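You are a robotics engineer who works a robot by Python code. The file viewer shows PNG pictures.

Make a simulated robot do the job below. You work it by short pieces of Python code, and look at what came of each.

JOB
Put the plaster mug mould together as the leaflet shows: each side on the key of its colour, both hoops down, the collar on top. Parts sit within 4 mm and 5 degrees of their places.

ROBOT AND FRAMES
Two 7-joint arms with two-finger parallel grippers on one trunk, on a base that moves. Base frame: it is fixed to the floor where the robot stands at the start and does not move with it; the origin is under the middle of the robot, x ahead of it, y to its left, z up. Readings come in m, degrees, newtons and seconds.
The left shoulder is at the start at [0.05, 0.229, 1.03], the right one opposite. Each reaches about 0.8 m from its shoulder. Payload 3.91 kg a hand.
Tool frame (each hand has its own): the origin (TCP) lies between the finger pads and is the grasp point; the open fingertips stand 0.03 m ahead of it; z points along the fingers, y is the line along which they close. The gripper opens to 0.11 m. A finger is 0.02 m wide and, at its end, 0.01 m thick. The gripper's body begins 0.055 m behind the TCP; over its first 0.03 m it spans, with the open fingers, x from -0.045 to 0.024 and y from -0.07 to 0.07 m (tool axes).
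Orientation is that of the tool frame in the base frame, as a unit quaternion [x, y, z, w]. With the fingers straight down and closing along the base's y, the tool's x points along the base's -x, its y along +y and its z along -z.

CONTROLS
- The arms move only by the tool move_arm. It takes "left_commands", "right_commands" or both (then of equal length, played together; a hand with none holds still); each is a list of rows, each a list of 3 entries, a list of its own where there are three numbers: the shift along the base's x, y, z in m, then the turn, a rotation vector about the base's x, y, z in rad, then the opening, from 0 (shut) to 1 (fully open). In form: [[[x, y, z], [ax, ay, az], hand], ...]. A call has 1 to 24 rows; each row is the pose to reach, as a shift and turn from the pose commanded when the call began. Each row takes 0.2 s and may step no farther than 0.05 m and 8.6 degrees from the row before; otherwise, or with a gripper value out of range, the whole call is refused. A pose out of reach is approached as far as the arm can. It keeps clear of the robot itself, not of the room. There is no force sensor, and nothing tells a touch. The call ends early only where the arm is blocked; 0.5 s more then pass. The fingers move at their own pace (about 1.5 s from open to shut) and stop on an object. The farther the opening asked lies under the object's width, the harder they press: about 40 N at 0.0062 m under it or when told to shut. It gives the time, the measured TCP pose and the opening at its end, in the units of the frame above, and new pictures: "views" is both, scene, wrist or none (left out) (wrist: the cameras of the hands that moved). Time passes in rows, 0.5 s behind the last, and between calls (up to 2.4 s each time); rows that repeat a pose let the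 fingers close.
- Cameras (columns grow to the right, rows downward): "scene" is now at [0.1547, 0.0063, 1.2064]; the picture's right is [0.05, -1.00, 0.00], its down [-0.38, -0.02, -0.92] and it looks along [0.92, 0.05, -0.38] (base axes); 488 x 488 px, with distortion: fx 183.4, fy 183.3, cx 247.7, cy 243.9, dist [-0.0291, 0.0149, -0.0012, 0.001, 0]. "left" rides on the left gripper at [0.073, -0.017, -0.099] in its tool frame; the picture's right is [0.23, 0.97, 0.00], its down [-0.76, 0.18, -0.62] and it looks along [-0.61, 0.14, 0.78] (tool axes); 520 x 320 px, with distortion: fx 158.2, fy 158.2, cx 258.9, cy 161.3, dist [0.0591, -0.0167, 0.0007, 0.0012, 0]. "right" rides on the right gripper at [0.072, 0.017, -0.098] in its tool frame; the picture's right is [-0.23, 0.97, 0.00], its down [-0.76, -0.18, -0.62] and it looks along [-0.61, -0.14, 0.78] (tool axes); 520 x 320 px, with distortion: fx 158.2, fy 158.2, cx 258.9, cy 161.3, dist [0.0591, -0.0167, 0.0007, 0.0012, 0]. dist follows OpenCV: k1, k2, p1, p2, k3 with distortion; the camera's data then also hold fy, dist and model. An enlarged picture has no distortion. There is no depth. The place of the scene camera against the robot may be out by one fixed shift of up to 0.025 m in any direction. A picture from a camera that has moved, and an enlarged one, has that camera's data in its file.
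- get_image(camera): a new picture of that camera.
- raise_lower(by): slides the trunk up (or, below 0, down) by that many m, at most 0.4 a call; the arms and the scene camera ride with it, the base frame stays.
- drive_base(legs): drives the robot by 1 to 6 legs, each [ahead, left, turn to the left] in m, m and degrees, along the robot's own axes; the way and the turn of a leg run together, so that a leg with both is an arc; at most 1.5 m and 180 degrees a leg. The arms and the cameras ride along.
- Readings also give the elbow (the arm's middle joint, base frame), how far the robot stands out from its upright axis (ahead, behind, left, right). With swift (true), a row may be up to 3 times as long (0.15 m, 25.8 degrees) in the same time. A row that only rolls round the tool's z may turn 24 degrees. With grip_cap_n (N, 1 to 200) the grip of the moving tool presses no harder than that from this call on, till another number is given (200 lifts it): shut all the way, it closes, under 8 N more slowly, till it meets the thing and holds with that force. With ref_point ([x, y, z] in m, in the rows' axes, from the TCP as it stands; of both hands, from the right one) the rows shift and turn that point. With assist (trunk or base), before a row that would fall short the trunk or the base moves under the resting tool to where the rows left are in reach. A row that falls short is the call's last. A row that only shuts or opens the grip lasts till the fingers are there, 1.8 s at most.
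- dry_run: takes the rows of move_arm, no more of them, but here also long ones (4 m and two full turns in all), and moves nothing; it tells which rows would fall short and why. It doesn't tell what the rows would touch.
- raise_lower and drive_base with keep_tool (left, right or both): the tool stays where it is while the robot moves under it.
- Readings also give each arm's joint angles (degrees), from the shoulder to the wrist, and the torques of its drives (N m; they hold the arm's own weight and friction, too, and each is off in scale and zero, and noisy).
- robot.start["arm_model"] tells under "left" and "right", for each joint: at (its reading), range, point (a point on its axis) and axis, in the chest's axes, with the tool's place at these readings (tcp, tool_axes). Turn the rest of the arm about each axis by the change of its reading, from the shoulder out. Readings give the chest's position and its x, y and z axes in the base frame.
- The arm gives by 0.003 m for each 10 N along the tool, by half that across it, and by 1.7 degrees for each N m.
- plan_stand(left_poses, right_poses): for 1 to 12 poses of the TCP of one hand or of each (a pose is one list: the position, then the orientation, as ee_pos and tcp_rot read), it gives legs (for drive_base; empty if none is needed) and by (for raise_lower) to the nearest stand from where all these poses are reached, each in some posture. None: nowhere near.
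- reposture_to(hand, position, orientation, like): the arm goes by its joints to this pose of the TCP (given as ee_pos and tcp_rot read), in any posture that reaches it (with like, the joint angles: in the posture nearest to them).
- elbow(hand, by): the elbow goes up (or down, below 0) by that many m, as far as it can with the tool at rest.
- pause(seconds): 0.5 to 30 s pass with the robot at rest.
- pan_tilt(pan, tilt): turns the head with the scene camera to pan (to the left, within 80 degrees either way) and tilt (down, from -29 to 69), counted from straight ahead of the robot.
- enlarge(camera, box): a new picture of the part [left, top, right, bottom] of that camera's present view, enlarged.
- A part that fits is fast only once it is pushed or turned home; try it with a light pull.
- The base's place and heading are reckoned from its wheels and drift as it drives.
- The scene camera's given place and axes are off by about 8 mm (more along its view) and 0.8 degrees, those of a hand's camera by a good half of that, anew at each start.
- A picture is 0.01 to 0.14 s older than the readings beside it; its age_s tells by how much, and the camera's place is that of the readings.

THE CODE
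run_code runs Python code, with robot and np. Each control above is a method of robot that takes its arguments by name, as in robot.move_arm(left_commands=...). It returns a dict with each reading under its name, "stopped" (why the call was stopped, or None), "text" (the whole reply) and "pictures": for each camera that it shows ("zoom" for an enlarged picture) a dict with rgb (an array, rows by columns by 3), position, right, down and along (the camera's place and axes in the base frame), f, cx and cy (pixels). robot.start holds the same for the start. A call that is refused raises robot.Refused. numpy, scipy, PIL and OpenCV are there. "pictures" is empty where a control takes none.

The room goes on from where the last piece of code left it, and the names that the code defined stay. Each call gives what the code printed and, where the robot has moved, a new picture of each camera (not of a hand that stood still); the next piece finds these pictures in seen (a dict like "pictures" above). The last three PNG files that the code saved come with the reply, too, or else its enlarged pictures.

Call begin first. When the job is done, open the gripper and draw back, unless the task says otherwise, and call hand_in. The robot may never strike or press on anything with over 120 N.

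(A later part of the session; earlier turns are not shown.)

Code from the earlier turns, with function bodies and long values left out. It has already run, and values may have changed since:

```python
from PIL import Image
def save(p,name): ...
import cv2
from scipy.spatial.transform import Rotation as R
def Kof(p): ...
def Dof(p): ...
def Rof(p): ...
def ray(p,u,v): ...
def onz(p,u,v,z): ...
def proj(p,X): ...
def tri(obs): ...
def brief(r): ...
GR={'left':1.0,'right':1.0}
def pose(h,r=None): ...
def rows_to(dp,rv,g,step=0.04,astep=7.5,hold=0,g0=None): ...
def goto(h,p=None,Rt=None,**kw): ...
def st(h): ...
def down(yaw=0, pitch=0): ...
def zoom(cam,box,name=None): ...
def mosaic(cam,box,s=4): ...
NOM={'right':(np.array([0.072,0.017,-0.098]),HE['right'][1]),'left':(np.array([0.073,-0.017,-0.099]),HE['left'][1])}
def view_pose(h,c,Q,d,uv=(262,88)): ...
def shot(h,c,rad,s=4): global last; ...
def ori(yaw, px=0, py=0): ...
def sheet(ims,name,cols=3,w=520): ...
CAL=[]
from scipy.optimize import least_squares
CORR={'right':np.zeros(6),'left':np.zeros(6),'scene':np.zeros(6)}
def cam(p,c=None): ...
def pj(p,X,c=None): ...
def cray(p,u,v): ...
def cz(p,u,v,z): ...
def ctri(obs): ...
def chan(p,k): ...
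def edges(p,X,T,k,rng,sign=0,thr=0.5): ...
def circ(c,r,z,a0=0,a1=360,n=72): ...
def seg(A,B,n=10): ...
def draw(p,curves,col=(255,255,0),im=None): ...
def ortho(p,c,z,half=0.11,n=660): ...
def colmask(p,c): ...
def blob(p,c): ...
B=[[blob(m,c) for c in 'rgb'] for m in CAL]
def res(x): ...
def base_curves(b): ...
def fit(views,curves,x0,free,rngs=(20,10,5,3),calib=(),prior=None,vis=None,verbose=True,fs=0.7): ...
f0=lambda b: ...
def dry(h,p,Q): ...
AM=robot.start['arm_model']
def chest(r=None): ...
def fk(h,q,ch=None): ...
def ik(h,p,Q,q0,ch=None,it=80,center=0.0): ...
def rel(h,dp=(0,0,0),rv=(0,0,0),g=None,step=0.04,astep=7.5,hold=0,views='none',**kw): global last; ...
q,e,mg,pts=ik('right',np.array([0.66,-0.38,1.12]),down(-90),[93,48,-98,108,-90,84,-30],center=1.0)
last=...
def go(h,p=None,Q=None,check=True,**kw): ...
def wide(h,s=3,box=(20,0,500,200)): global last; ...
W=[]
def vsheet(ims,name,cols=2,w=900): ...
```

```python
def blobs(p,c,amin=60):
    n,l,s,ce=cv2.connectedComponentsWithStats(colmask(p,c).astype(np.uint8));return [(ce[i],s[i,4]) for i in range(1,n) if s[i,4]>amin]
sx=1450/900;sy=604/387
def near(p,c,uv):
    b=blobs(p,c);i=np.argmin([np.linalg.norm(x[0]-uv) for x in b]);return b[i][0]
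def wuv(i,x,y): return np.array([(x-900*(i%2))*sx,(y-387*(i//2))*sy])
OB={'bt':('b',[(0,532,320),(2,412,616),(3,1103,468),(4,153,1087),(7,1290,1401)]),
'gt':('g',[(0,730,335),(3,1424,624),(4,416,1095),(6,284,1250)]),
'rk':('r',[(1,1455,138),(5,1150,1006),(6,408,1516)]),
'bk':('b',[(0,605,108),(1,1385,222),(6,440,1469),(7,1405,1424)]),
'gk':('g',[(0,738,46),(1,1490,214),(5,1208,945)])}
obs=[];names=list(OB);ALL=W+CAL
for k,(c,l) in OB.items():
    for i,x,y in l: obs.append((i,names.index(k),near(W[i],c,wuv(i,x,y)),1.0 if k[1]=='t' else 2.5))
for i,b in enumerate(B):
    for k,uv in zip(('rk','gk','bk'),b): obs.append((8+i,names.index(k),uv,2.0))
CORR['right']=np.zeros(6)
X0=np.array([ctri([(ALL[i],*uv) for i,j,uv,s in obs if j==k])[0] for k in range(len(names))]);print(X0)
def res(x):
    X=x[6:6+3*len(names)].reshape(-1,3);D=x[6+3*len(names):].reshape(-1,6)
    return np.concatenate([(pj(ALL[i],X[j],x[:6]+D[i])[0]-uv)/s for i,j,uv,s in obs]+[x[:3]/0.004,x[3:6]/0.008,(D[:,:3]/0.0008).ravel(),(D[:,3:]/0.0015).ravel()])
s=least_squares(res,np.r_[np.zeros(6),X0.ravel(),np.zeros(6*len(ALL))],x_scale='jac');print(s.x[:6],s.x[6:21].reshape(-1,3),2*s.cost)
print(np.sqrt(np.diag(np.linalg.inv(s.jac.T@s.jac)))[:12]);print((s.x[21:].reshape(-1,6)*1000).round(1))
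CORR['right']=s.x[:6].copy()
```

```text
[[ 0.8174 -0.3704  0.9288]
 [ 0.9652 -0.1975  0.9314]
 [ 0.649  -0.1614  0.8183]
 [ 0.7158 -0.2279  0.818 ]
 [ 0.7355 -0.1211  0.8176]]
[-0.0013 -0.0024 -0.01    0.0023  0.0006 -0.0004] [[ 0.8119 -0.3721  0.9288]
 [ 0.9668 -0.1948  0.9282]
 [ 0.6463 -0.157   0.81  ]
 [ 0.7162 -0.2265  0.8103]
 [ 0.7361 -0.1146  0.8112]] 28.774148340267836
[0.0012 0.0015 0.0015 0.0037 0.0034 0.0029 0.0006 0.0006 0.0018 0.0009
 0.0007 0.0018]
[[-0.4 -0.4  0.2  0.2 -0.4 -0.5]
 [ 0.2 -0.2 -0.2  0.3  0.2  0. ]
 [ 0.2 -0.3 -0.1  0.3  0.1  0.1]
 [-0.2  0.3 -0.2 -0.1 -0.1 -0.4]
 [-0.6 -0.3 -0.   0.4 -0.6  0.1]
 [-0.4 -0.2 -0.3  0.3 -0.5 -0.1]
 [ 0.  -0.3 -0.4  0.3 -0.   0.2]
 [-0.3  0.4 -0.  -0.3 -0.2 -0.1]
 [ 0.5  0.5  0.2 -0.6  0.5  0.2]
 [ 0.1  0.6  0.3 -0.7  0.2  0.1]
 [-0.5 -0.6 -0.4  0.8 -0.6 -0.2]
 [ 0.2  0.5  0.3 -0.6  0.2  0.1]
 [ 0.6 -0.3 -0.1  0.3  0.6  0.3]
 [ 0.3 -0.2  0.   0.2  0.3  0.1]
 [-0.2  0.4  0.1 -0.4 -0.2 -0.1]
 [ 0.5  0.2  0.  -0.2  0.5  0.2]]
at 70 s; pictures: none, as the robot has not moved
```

```python
def tcp_from_cam(p):
    t,M=NOM[p['cam']];Rm=Rof(p)@M.T;return np.array(p['position'])-Rm@t,Rm
# better nominal from all views
Ms=[m['tcp'][1].inv().as_matrix()@Rof(m) for m in ALL];ts=[m['tcp'][1].inv().apply(m['position']-m['tcp'][0]) for m in ALL]
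print(np.mean(ts,0),np.std(ts,0));NOM['right']=(np.mean(ts,0),R.from_matrix(Ms).mean().as_matrix());print(NOM['right'][1])
def fingers(p,w):
    P,Rm=tcp_from_cam(p);C=[]
    for sg in (-1,1):
        y0,y1=sg*w/2,sg*(w/2+0.01)
        for A,B_ in [((-.01,y0,.03),(.01,y0,.03)),((.01,y0,.03),(.01,y1,.03)),((.01,y0,.03),(.01,y0,-.03)),((-.01,y0,.03),(-.01,y0,-.03)),((.01,y1,.03),(.01,y1,0.0))]:
            C.append(seg(P+Rm@np.array(A),P+Rm@np.array(B_),12))
    return C
m=W[7];im=draw(m,fingers(m,0.1096));Image.fromarray(cv2.resize(im[330:604,400:1150],None,fx=2,fy=2,interpolation=cv2.INTER_CUBIC)).save('a.png')
def fmask(p):
    a=np.asarray(p['rgb']).astype(int);r,g,b=a[...,0],a[...,1],a[...,2]
    m=((b>1.25*r)&(b<1.55*g)&(g>1.1*r)|(a.sum(2)<20)).astype(np.uint8);m=cv2.morphologyEx(m,cv2.MORPH_OPEN,np.ones((5,5),np.uint8))
    return cv2.dilate(m,np.ones((15,15),np.uint8))>0
def notmasked(p,X):
    if '_fm' not in p:p['_fm']=fmask(p)
    uv=pj(p,X).round().astype(int);H,Wd=p['_fm'].shape
    o,M=cam(p)
    return ~p['_fm'][uv[:,1].clip(0,H-1),uv[:,0].clip(0,Wd-1)]&(((X-o)@M)[:,2]>0.02)
def base_cv(b,p):
    c=b[:2];out=[(*circ(c,b[3],b[4]),'wood',0),(*circ(c,b[3],b[10]),'wood',0),(*circ(c,b[5],b[4]),'lum',0)]
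    for a in (b[2],b[2]+b[6],b[2]+b[7]):
        e=np.array([np.cos(a),np.sin(a),0]);t=np.array([-e[1],e[0],0]);o=np.array([c[0],c[1],b[8]])
        for sg in (-1,1): out.append((*seg(o+e*0.043+t*sg*b[9],o+e*0.066+t*sg*b[9],10),'sat',0))
    return out
def base_vis(p,X,ci,b):
    o,_=cam(p);ok=notmasked(p,X);n=X[:,:2]-b[:2];n/=np.linalg.norm(n,axis=1)[:,None];v=o-X;v/=np.linalg.norm(v,axis=1)[:,None];d=(v[:,:2]*n).sum(1)
    if ci==0: ok&=d<-0.03
    elif ci==1: ok&=d>0.1
    elif ci==2: ok&=d>0.15
    else: ok&=v[:,2]>0.8
    return ok
bp=np.array([0.7055,-0.167,np.radians(170),0.092,0.822,0.083,np.radians(110),np.radians(-110),0.808,0.007,0.79])
VB=[W[i] for i in (0,1,2,4,5,6,7)]+CAL
bp=fit(VB,base_cv,bp,[0,1,2,3,4,5,8,9,10],rngs=(10,6,4,3),vis=base_vis);print(bp,np.degrees(bp[2]))
def crop(p,c,rad,curves=None,n=600):
    im=np.asarray(p['rgb']) if curves is None else draw(p,curves)
    o,M=cam(p);d=np.array(c)-o;L=np.linalg.norm(d);d/=L;up=np.array([0,0,1.]) if abs(d[2])<0.97 else np.array([1.,0,0]);x=np.cross(d,up);x/=np.linalg.norm(x);y=np.cross(d,x)
    V=dict(position=o,right=x,down=y,along=d,f=n/2*L/rad,cx=(n-1)/2,cy=(n-1)/2,cam='none')
    Hm=Kof(dict(f=p['f'],cx=p['cx'],cy=p['cy']))@M.T@Rof(V)@np.linalg.inv(Kof(V))
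    V['rgb']=cv2.warpPerspective(np.asarray(p['rgb']),Hm,(n,n),flags=cv2.INTER_CUBIC|cv2.WARP_INVERSE_MAP)
    if curves is not None: V['rgb']=draw(V,curves)
    return V
CORR['none']=np.zeros(6)
sheet([crop(m,[*bp[:2],0.81],0.11,base_cv(bp,m)) for m in (W[1],W[5],W[6],W[7],CAL[0],CAL[7])],'b.png',3,600)
```

```text
[ 0.072   0.0168 -0.0968] [0.0011 0.0008 0.0007]
[[-0.2268 -0.7615 -0.6072]
 [ 0.9739 -0.1776 -0.1411]
 [-0.0003 -0.6233  0.7819]]
median res [(2.26, 52), (1.58, 98), (1.79, 22), (2.13, 45), (1.62, 127), (0.2, 99), (0.85, 79), (0.98, 132), (0.22, 132), (0.52, 51), (0.6, 132), (0.96, 120), (1.4, 128), (0.27, 132), (1.89, 81)]
[ 0.7058 -0.1675  2.9696  0.096   0.8135  0.0842  1.9199 -1.9199  0.8065
  0.0075  0.7806] 170.14501519015786
at 70 s; pictures: a.png, b.png
```

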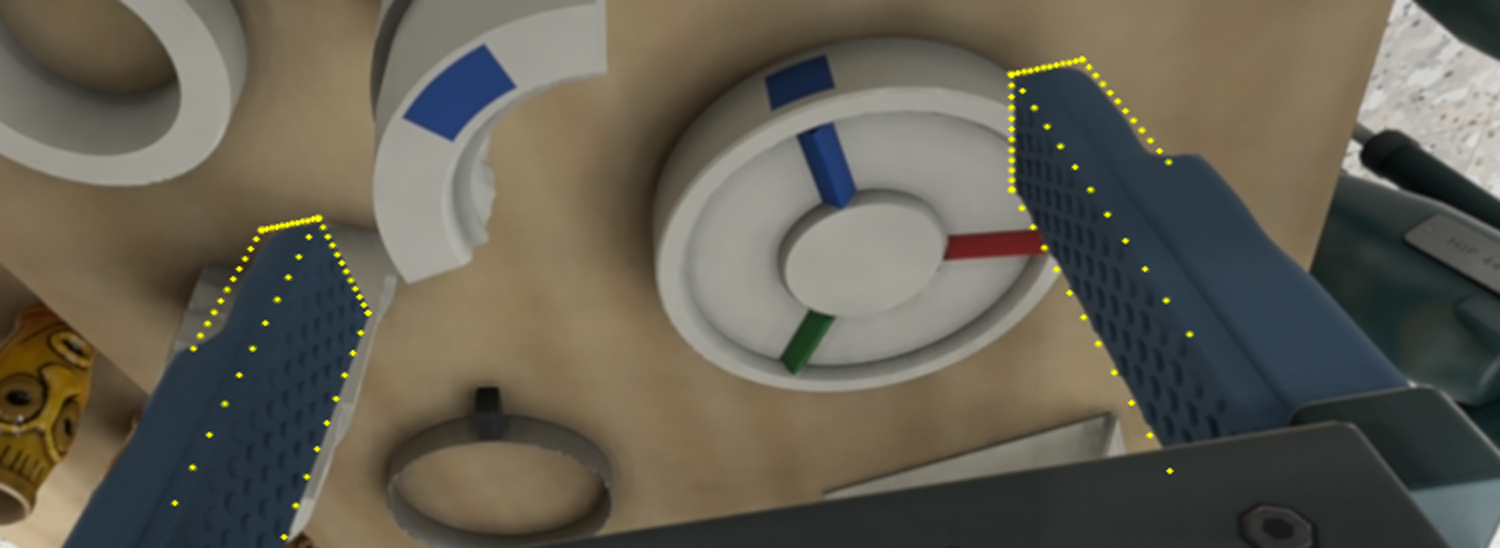

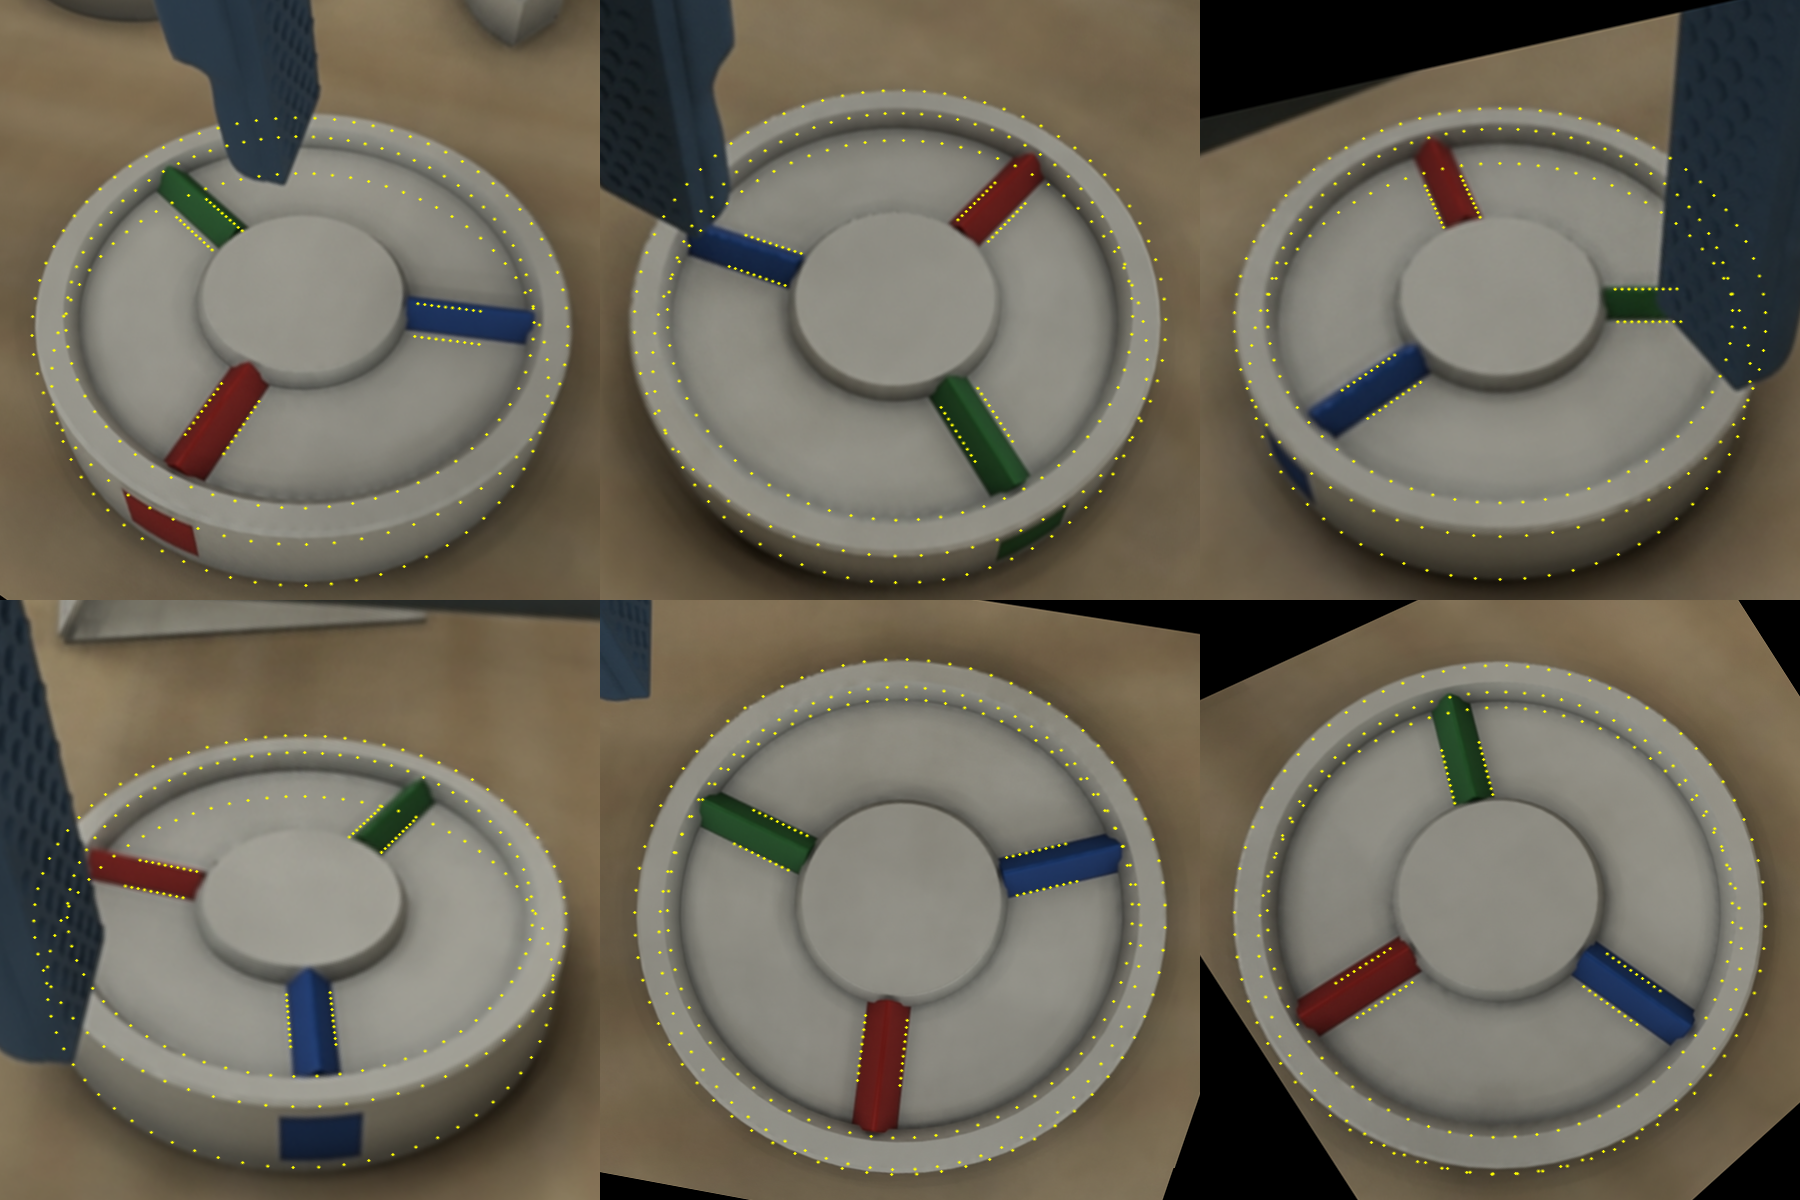

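```python
cB=[0.80,-0.36,0.86];cG=[0.97,-0.20,0.86]
VBl=[crop(W[i],cB,0.11) for i in (1,2,3,4,6,7)];sheet(VBl,'a.png',3,600)
VGr=[crop(W[i],cG,0.11) for i in (0,3,4,5,6)];sheet(VGr+[crop(W[7],[0.97,-0.34,0.79],0.07)],'b.png',3,600)
```

```text
at 70 s; pictures: a.png, b.png
```

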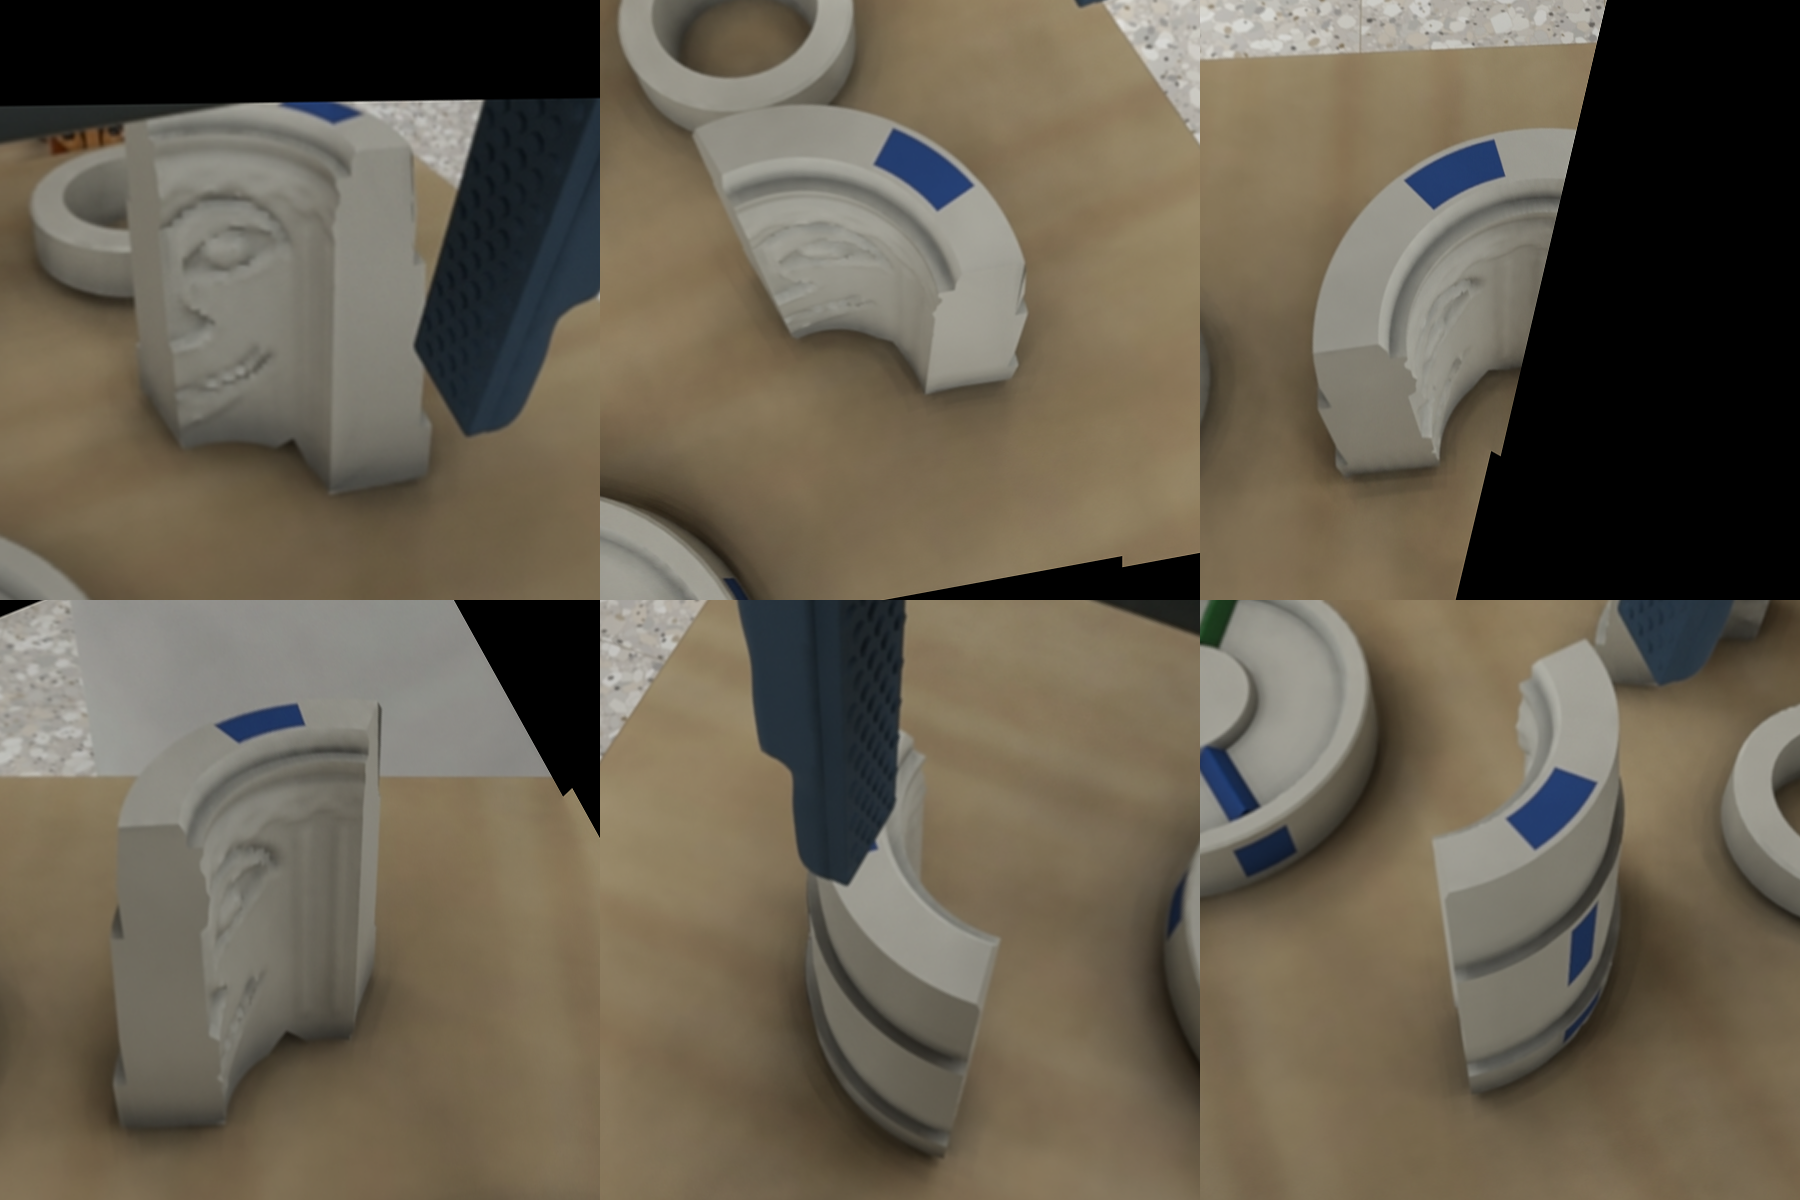

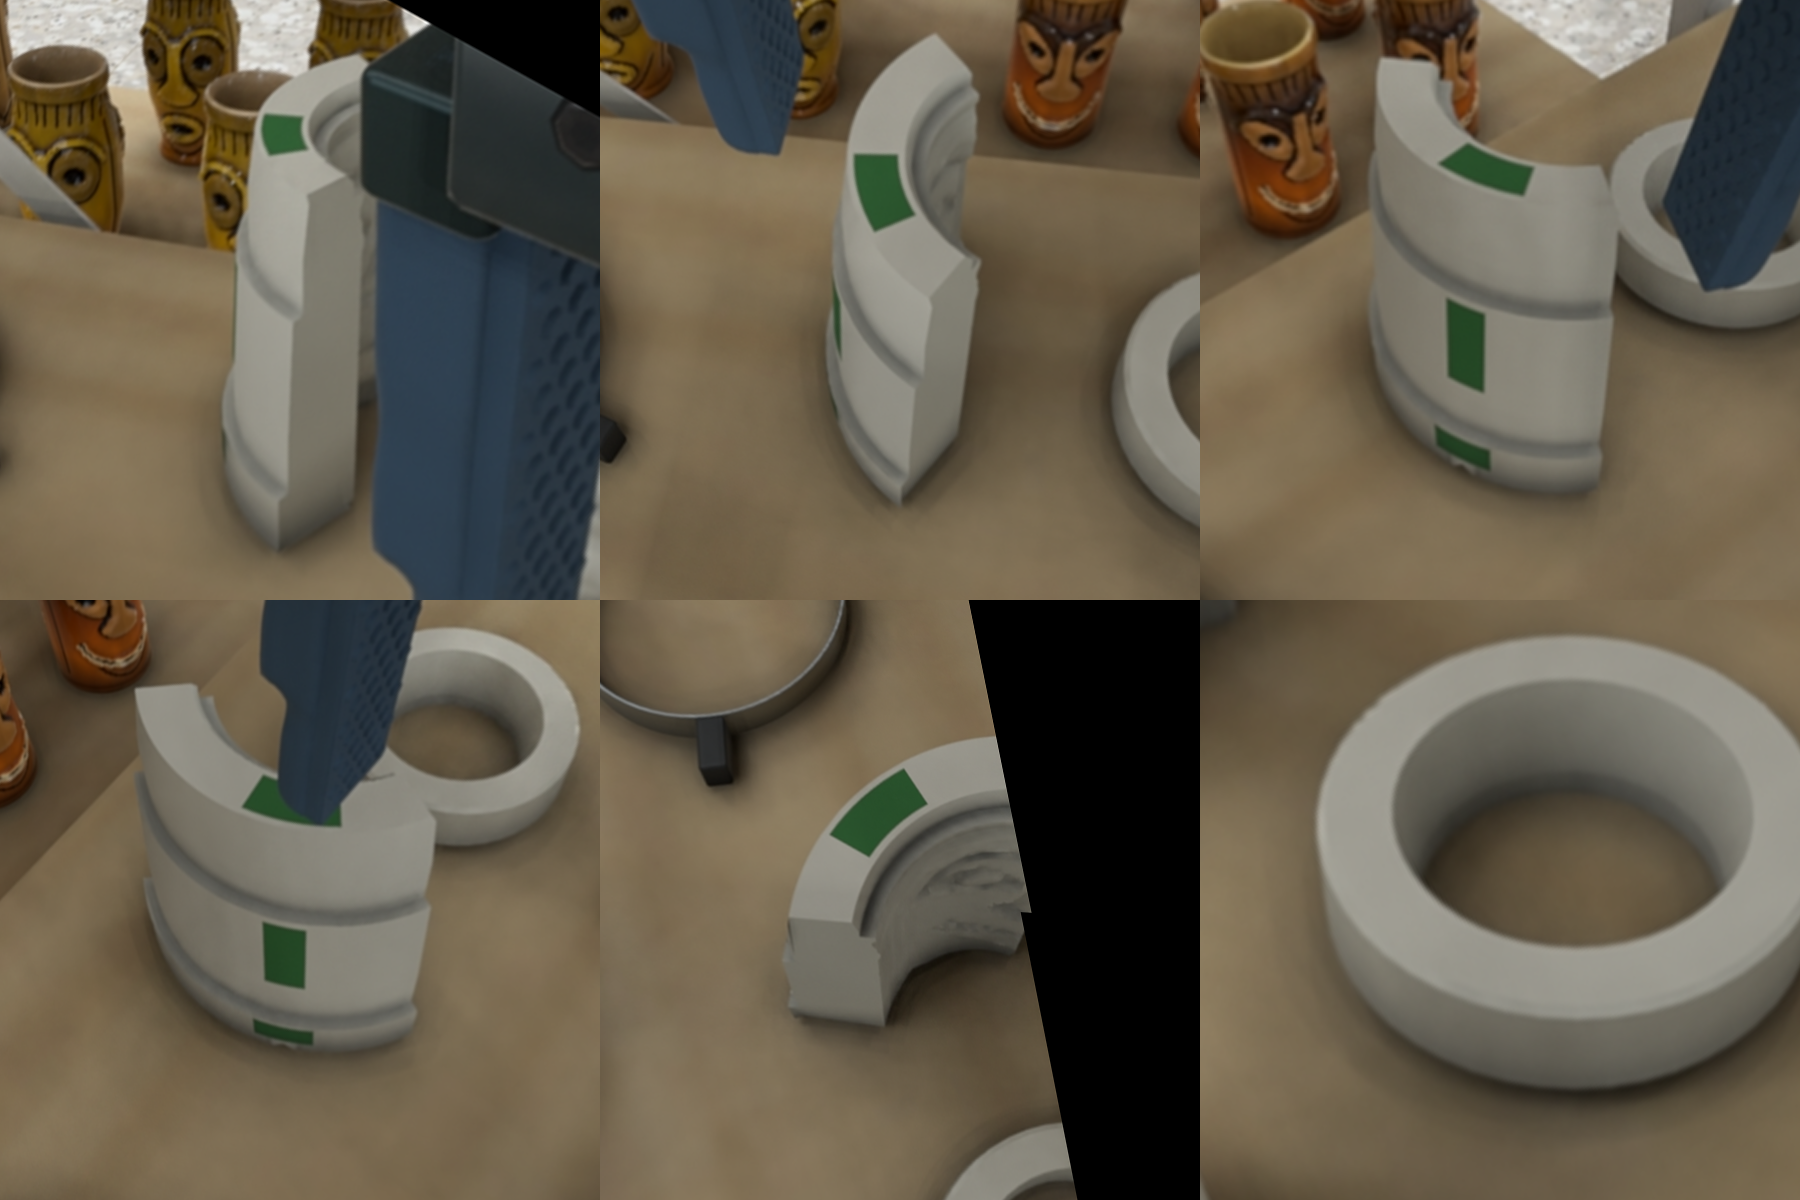

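```python
clB={0:dict(Rto=(412,148),Rti=(353,151),Rbi=(331,492),Rbo=(426,477),Lti=(147,122),Lto=(124,123),Lbi=(183,446),N=(293,438)),
1:dict(Lto=(693,131),Lti=(724,173),Lbi=(796,337),Rto=(1024,258),Rti=(959,273),Rbi=(927,393),Rbo=(1011,378),Lpo=(893,127),Lpi=(874,164),Rpo=(973,185),Rpi=(938,211)),
2:dict(Lto=(1314,351),Lti=(1379,345),Lbi=(1438,465),Lbo=(1346,473),Lpo=(1404,180),Lpi=(1434,209),Rpo=(1494,139),Rpi=(1505,176)),
3:dict(Lto=(119,828),Lti=(180,824),Lbi=(224,1124),Lbo=(122,1126),Rbi=(353,1038),Lpo=(215,725),Lpi=(239,742),Rpo=(298,703),Rpi=(305,724),N=(288,1031)),
4:dict(Lti=(998,939),Lto=(977,1004),Lbo=(942,1160)),
5:dict(Rti=(1433,841),Rto=(1447,894),Lti=(1534,665),Lto=(1589,641),Rpi=(1506,819),Rpo=(1535,850),Lpi=(1555,767),Lpo=(1597,783),Rbo=(1474,1091))}
clG={0:dict(Lto=(308,196),Lti=(346,177),Lbo=(279,551),Lbi=(352,508),Rpo=(262,114),Rpi=(302,116),Lpo=(270,156),Lpi=(307,150)),
1:dict(Lto=(931,300),Lti=(971,258),Lbo=(901,506),Lbi=(958,437),Rto=(935,34),Rti=(969,76),Rpo=(854,154),Rpi=(898,154),Lpo=(876,232),Lpi=(915,215)),
2:dict(Rto=(1378,58),Rti=(1437,61),Lto=(1610,193),Lti=(1601,166),Rpo=(1438,163),Rpi=(1467,143),Lpo=(1525,196),Lpi=(1534,168)),
3:dict(Rto=(136,689),Rti=(195,685),Lto=(435,822),Rpo=(242,806),Rpi=(263,774),Lpo=(342,826)),
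4:dict(Lto=(789,917),Lti=(853,922),Lbi=(885,1024),Lbo=(793,1017),Lpo=(830,835),Lpi=(869,857),Rpo=(904,768),Rpi=(928,803))}
# shape: H,Rto,Rti,Rbo,Rbi,pro,pri,pha,notchH ; ends: aL,aR (deg from the key)
def lpt(k,sh,ends):
    if k=='N': return np.array([sh[4],0,sh[8]])
    a=np.radians(ends[0] if k[0]=='L' else ends[1])
    if k[1]=='p': a=np.radians(sh[7])*(1 if k[0]=='L' else -1)
    r={'to':sh[1],'ti':sh[2],'bo':sh[3],'bi':sh[4],'po':sh[5],'pi':sh[6]}[k[1:]]
    return np.array([r*np.cos(a),r*np.sin(a),0 if k[1]=='b' else sh[0]])
def res(x):
    sh=x[:9];zt=x[9];out=[];D=x[20:].reshape(-1,6)
    for (V,cl,ps,ids) in ((VBl,clB,x[10:15],(1,2,3,4,6,7)),(VGr,clG,x[15:20],(0,3,4,5,6))):
        Rz=R.from_euler('z',ps[2],degrees=True)
        for i,d in cl.items():
            X=np.array([Rz.apply(lpt(k,sh,ps[3:5]))+[ps[0],ps[1],zt] for k in d]);uv=np.array(list(d.values()))%600
            out.append(((pj(V[i],X,D[ids[i]])-uv)/1.5).ravel())
    return np.concatenate(out+[(D[:,:3]/0.0008).ravel(),(D[:,3:]/0.0015).ravel()])
x0=np.r_[0.145,0.065,0.045,0.078,0.04,0.062,0.05,12,0.007,0.783,0.78,-0.33,-55,70,-50,0.98,-0.25,100,50,-70,np.zeros(48)]
s=least_squares(res,x0,x_scale='jac',loss='soft_l1');x=s.x;print(x[:10],x[10:15],x[15:20],np.sqrt(np.mean(s.fun**2)));print((x[20:].reshape(-1,6)*1000).round(1))
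SH=x[:9].copy();ZT=x[9];PB=x[10:15].copy();PG=x[15:20].copy()
```

```text
[ 0.1465  0.0649  0.0462  0.0796  0.0404  0.0624  0.0491 14.0723  0.0069
  0.7822] [  0.7854  -0.3223 -61.4607  69.3292 -39.2618] [  0.9887  -0.2462 113.492   39.2114 -68.3861] 1.834723166830438
[[ 0.2  0.2  0.  -0.4  0.3  0.6]
 [-0.6 -0.3 -0.1  0.4 -1.4  1.4]
 [-0.4  1.6 -0.6 -0.1 -2.4  0.4]
 [ 0.5 -0.   0.1 -0.4 -0.3 -0.9]
 [ 1.8  0.3  0.5 -0.  -1.1  0.5]
 [ 0.9  0.1  0.  -0.   0.6 -0.1]
 [ 0.6  0.2  0.2 -0.1  0.2  0.8]
 [-0.1 -1.2 -0.5  0.5 -0.3  0.1]]
at 70 s; pictures: none, as the robot has not moved
```

```python
def endface(p,ps,a,zt,mm=4):
    th=np.radians(ps[2]+a);e=np.array([np.cos(th),np.sin(th),0]);rs=np.arange(25,95,1/mm)/1000;zs=np.arange(160,-10,-1/mm)/1000
    X=(np.array([ps[0],ps[1],zt])+rs[None,:,None]*e+zs[:,None,None]*np.array([0,0,1.])).reshape(-1,3)
    uv=pj(p,X).reshape(len(zs),len(rs),2).astype(np.float32);im=cv2.remap(p['rgb'],uv[...,0],uv[...,1],cv2.INTER_CUBIC)
    im=np.clip((im.astype(float)-60)*2,0,255).astype(np.uint8)
    for r_ in range(30,95,10): cv2.line(im,((r_-25)*mm,0),((r_-25)*mm,12),(255,0,0));cv2.putText(im,str(r_),((r_-25)*mm-10,26),0,0.45,(255,0,0));im[::8,(r_-25)*mm]=(255,0,0)
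    for z in range(0,160,10): im[(160-z)*mm,::8]=(255,0,0);cv2.putText(im,str(z),(0,(160-z)*mm),0,0.45,(255,0,0))
    return im
Image.fromarray(np.hstack([endface(W[1],PB,PB[4],ZT),endface(W[2],PB,PB[4],ZT),endface(W[4],PB,PB[3],ZT),endface(W[3],PB,PB[3],ZT),endface(W[0],PG,PG[3],ZT),endface(W[6],PG,PG[3],ZT)])).save('a.png')
cH=[0.94,0.0,0.79]
VH=[crop(W[i],cH,0.11) for i in (0,2,3,4,6,7)];sheet(VH,'b.png',3,600)
cC=[0.975,-0.35,0.795]
VC=[crop(W[i],cC,0.075) for i in (2,3,5,7)];sheet(VC,'c.png',2,600)
```

```text
at 70 s; pictures: a.png, b.png, c.png
```

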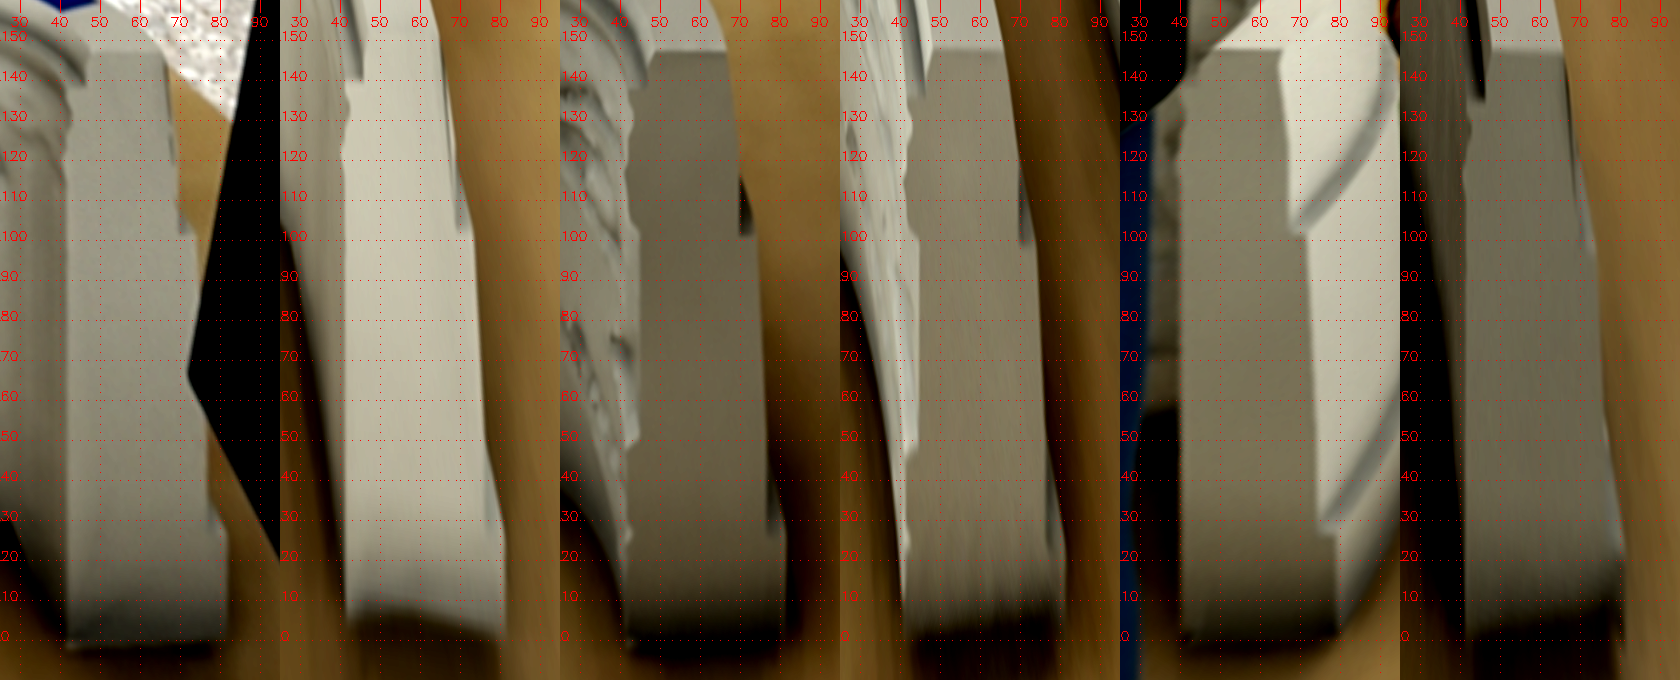

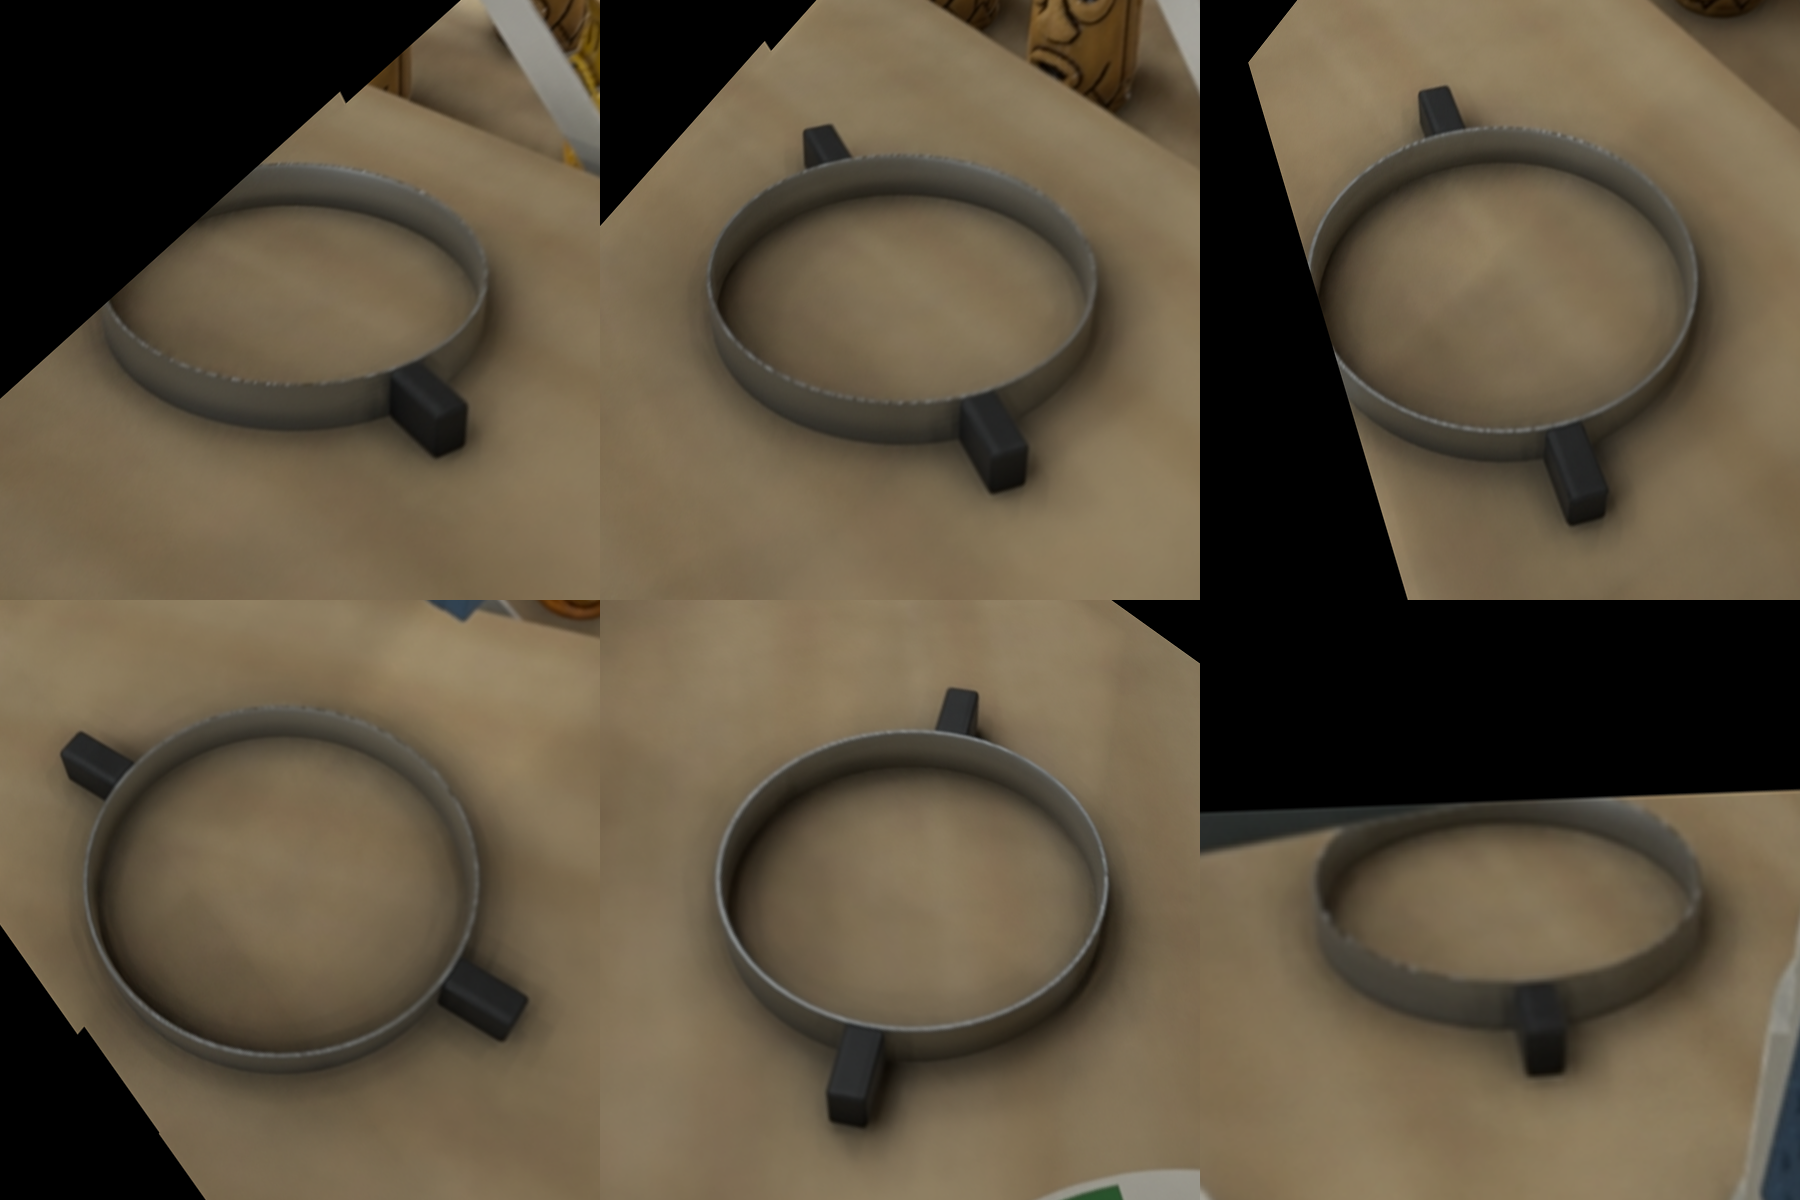

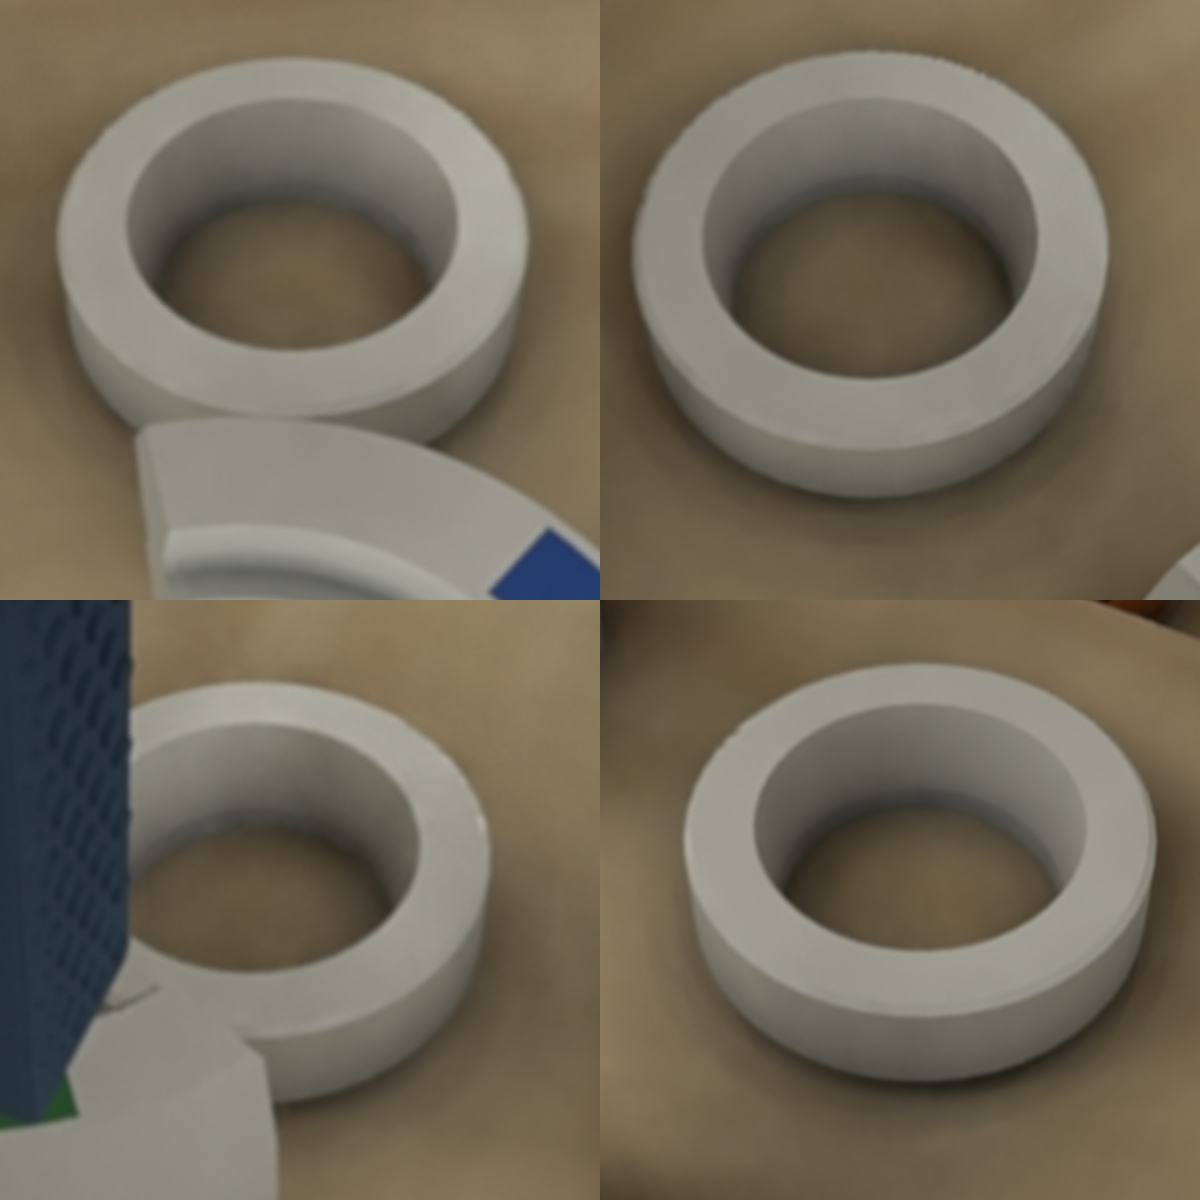

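```python
def fit2(views,curves,x0,free,rngs=(12,6,4,3),vis=None,sig=(0.0008,0.0015),calib=(),prior=None,verbose=True,w=0.5):
    # edge fit with per-view pose noise
    x=np.array(x0,float);free=list(free);nf=len(free);D=np.zeros((len(views),6));nc=6*len(calib)
    def shifted(p,d):
        q=dict(p);o,M=cam(p,CORR[p.get('cam','scene')]+d);q.update(position=o,right=M[:,0],down=M[:,1],along=M[:,2],cam='none');return q
    for p in views:
        for k in ('lum','wood','sat'):chan(p,k)
        if '_fm' not in p:p['_fm']=fmask(p)
    for rng in rngs:
        obs=[]
        for p,d in zip(views,D):
            q=shifted(p,d);o=[]
            for ci,(X,T,k,sg) in enumerate(curves(x,p)):
                e,n,ok=edges(q,X,T,k,rng,sg)
                if vis: ok&=vis(q,X,ci,x)
                o.append((e,n,ok))
            obs.append([np.concatenate(z) for z in zip(*o)])
        def res(y,parts=False):
            xx=x.copy();xx[free]=y[:nf];cs={h:y[nf+6*i:nf+6*i+6] for i,h in enumerate(calib)};DD=y[nf+nc:].reshape(-1,6);out=[]
            for p,(e,n,ok),d in zip(views,obs,DD):
                X=np.concatenate([c[0] for c in curves(xx,p)]);h=p.get('cam','scene')
                r=((pj(p,X[ok],cs.get(h,CORR[h])+d)-e[ok])*n[ok]).sum(1)
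                fs=max(0.7,rng/5)
                out.append(r if parts else w*np.sign(r)*fs*np.sqrt(np.log1p((r/fs)**2)))
            if parts: return out
            for h in cs: out+=[cs[h][:3]/0.005,cs[h][3:]/0.008]
            out+=[(DD[:,:3]/sig[0]).ravel(),(DD[:,3:]/sig[1]).ravel()]
            if prior is not None: out.append(prior(xx))
            return np.concatenate(out)
        s=least_squares(res,np.concatenate([x[free]]+[CORR[h] for h in calib]+[D.ravel()]),x_scale='jac',max_nfev=25)
        x[free]=s.x[:nf];D=s.x[nf+nc:].reshape(-1,6)
        for i,h in enumerate(calib): CORR[h]=s.x[nf+6*i:nf+6*i+6].copy()
    if verbose: print('res',[(round(float(np.median(np.abs(o))),2),len(o)) for o in res(s.x,True) if len(o)],'max shift mm',np.abs(D[:,:3]).max().round(4)*1000)
    global FITV,FITS
    FITV=[shifted(p,d) for p,d in zip(views,D)];FITS=s
    return x
def facing(p,X,c):
    o,_=cam(p);n=X[:,:2]-np.array(c[:2]);n/=np.linalg.norm(n,axis=1)[:,None];v=o-X;v/=np.linalg.norm(v,axis=1)[:,None];return (v[:,:2]*n).sum(1)
# collar: cx,cy,Ro,ztop,Ri,zlow(outer),Rib,zb
def col_cv(b,p): return [(*circ(b,b[2],b[3]),'wood',0),(*circ(b,b[4],b[3]),'lum',0),(*circ(b,b[2],b[5]),'wood',0),(*circ(b,b[6],b[7]),'wood',0)]
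def col_vis(p,X,ci,b):
    d=facing(p,X,b);return notmasked(p,X)&[d<-0.05,d<2,d>0.1,d<-0.3][ci]
for m,uv in ((VC[0],(293,224)),(VC[1],(270,238)),(VC[3],(320,226))): print(cz(m,*uv,0.818))
pc=ctri([(VC[0],293,219),(VC[1],270,233),(VC[3],320,221)])[0];print(pc)
PC=fit2([W[i] for i in (2,3,7)],col_cv,[pc[0],pc[1],0.056,pc[2],0.04,0.79,0.04,0.782],range(7),vis=col_vis);print(PC)
sheet([crop(m,[*PC[:2],0.8],0.075,col_cv(PC,m)) for m in FITV],'a.png',3,500)
# hoop: cx,cy,yaw,R,z0,z1,Rlug,halfw
def hoop_cv(b,p):
    out=[(*circ(b,b[3],b[5]),'wood',0),(*circ(b,b[3],b[4]),'wood',0),(*circ(b,b[3]-0.0015,b[4]),'wood',0),(*circ(b,b[3]-0.0015,b[5]),'wood',0)]
    for a in (b[2],b[2]+np.pi):
        e=np.array([np.cos(a),np.sin(a),0]);t=np.array([-e[1],e[0],0])
        o,_=cam(p)
        for sg in (-1,1):
            c=np.array([b[0],b[1],0])+t*sg*b[7];z=b[4] if (o-c)@t*sg>0 else b[5];c[2]=z
            out.append((*seg(c+e*(b[3]+0.01),c+e*(b[6]-0.004),8),'lum',0))
        c=np.array([b[0],b[1],0])+e*b[6];c[2]=b[4] if (o-c)@e>0 else b[5]
        out.append((*seg(c-t*0.004,c+t*0.004,6),'lum',0))
    return out
def hoop_vis(p,X,ci,b):
    ok=notmasked(p,X)
    if ci<4:
        d=facing(p,X,b);a=np.arctan2(X[:,1]-b[1],X[:,0]-b[0])-b[2];ok&=np.abs(np.sin(a))>0.25
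        ok&=[d<-0.1,d>0.1,d<-0.1,d>0.1][ci]
    return ok
l1=ctri([(VH[1],410,452),(VH[2],387,487),(VH[4],247,497)])[0];l2=ctri([(VH[1],217,127),(VH[2],234,89),(VH[3],72,143),(VH[4],363,90)])[0];print(l1,l2)
ch=(l1+l2)/2
PH1=fit2([W[i] for i in (2,3,4,6)],hoop_cv,[ch[0],ch[1],np.arctan2(*(l2-l1)[1::-1]),0.071,0.782,0.801,0.099,0.007],range(8),vis=hoop_vis,rngs=(8,5,3,3));print(PH1,np.degrees(PH1[2]))
sheet([crop(m,[*PH1[:2],0.79],0.11,hoop_cv(PH1,m)) for m in FITV],'b.png',2,600)
```

```text
[ 0.9803 -0.349   0.818 ]
[ 0.9818 -0.3461  0.818 ]
[ 0.981 -0.352  0.818]
[ 0.986 -0.349  0.813]
res [(0.28, 150), (0.16, 164), (0.22, 167)] max shift mm 0.5
[ 0.9848 -0.349   0.0567  0.8157  0.0403  0.7854  0.0351  0.782 ]
[ 0.9216 -0.0859  0.7969] [0.9699 0.1031 0.7977]
res [(0.35, 139), (0.47, 129), (0.46, 144), (0.39, 133)] max shift mm 0.7
[0.9457 0.0087 1.3208 0.0714 0.7793 0.7988 0.0982 0.0062] 75.67676880176633
at 70 s; pictures: a.png, b.png
```

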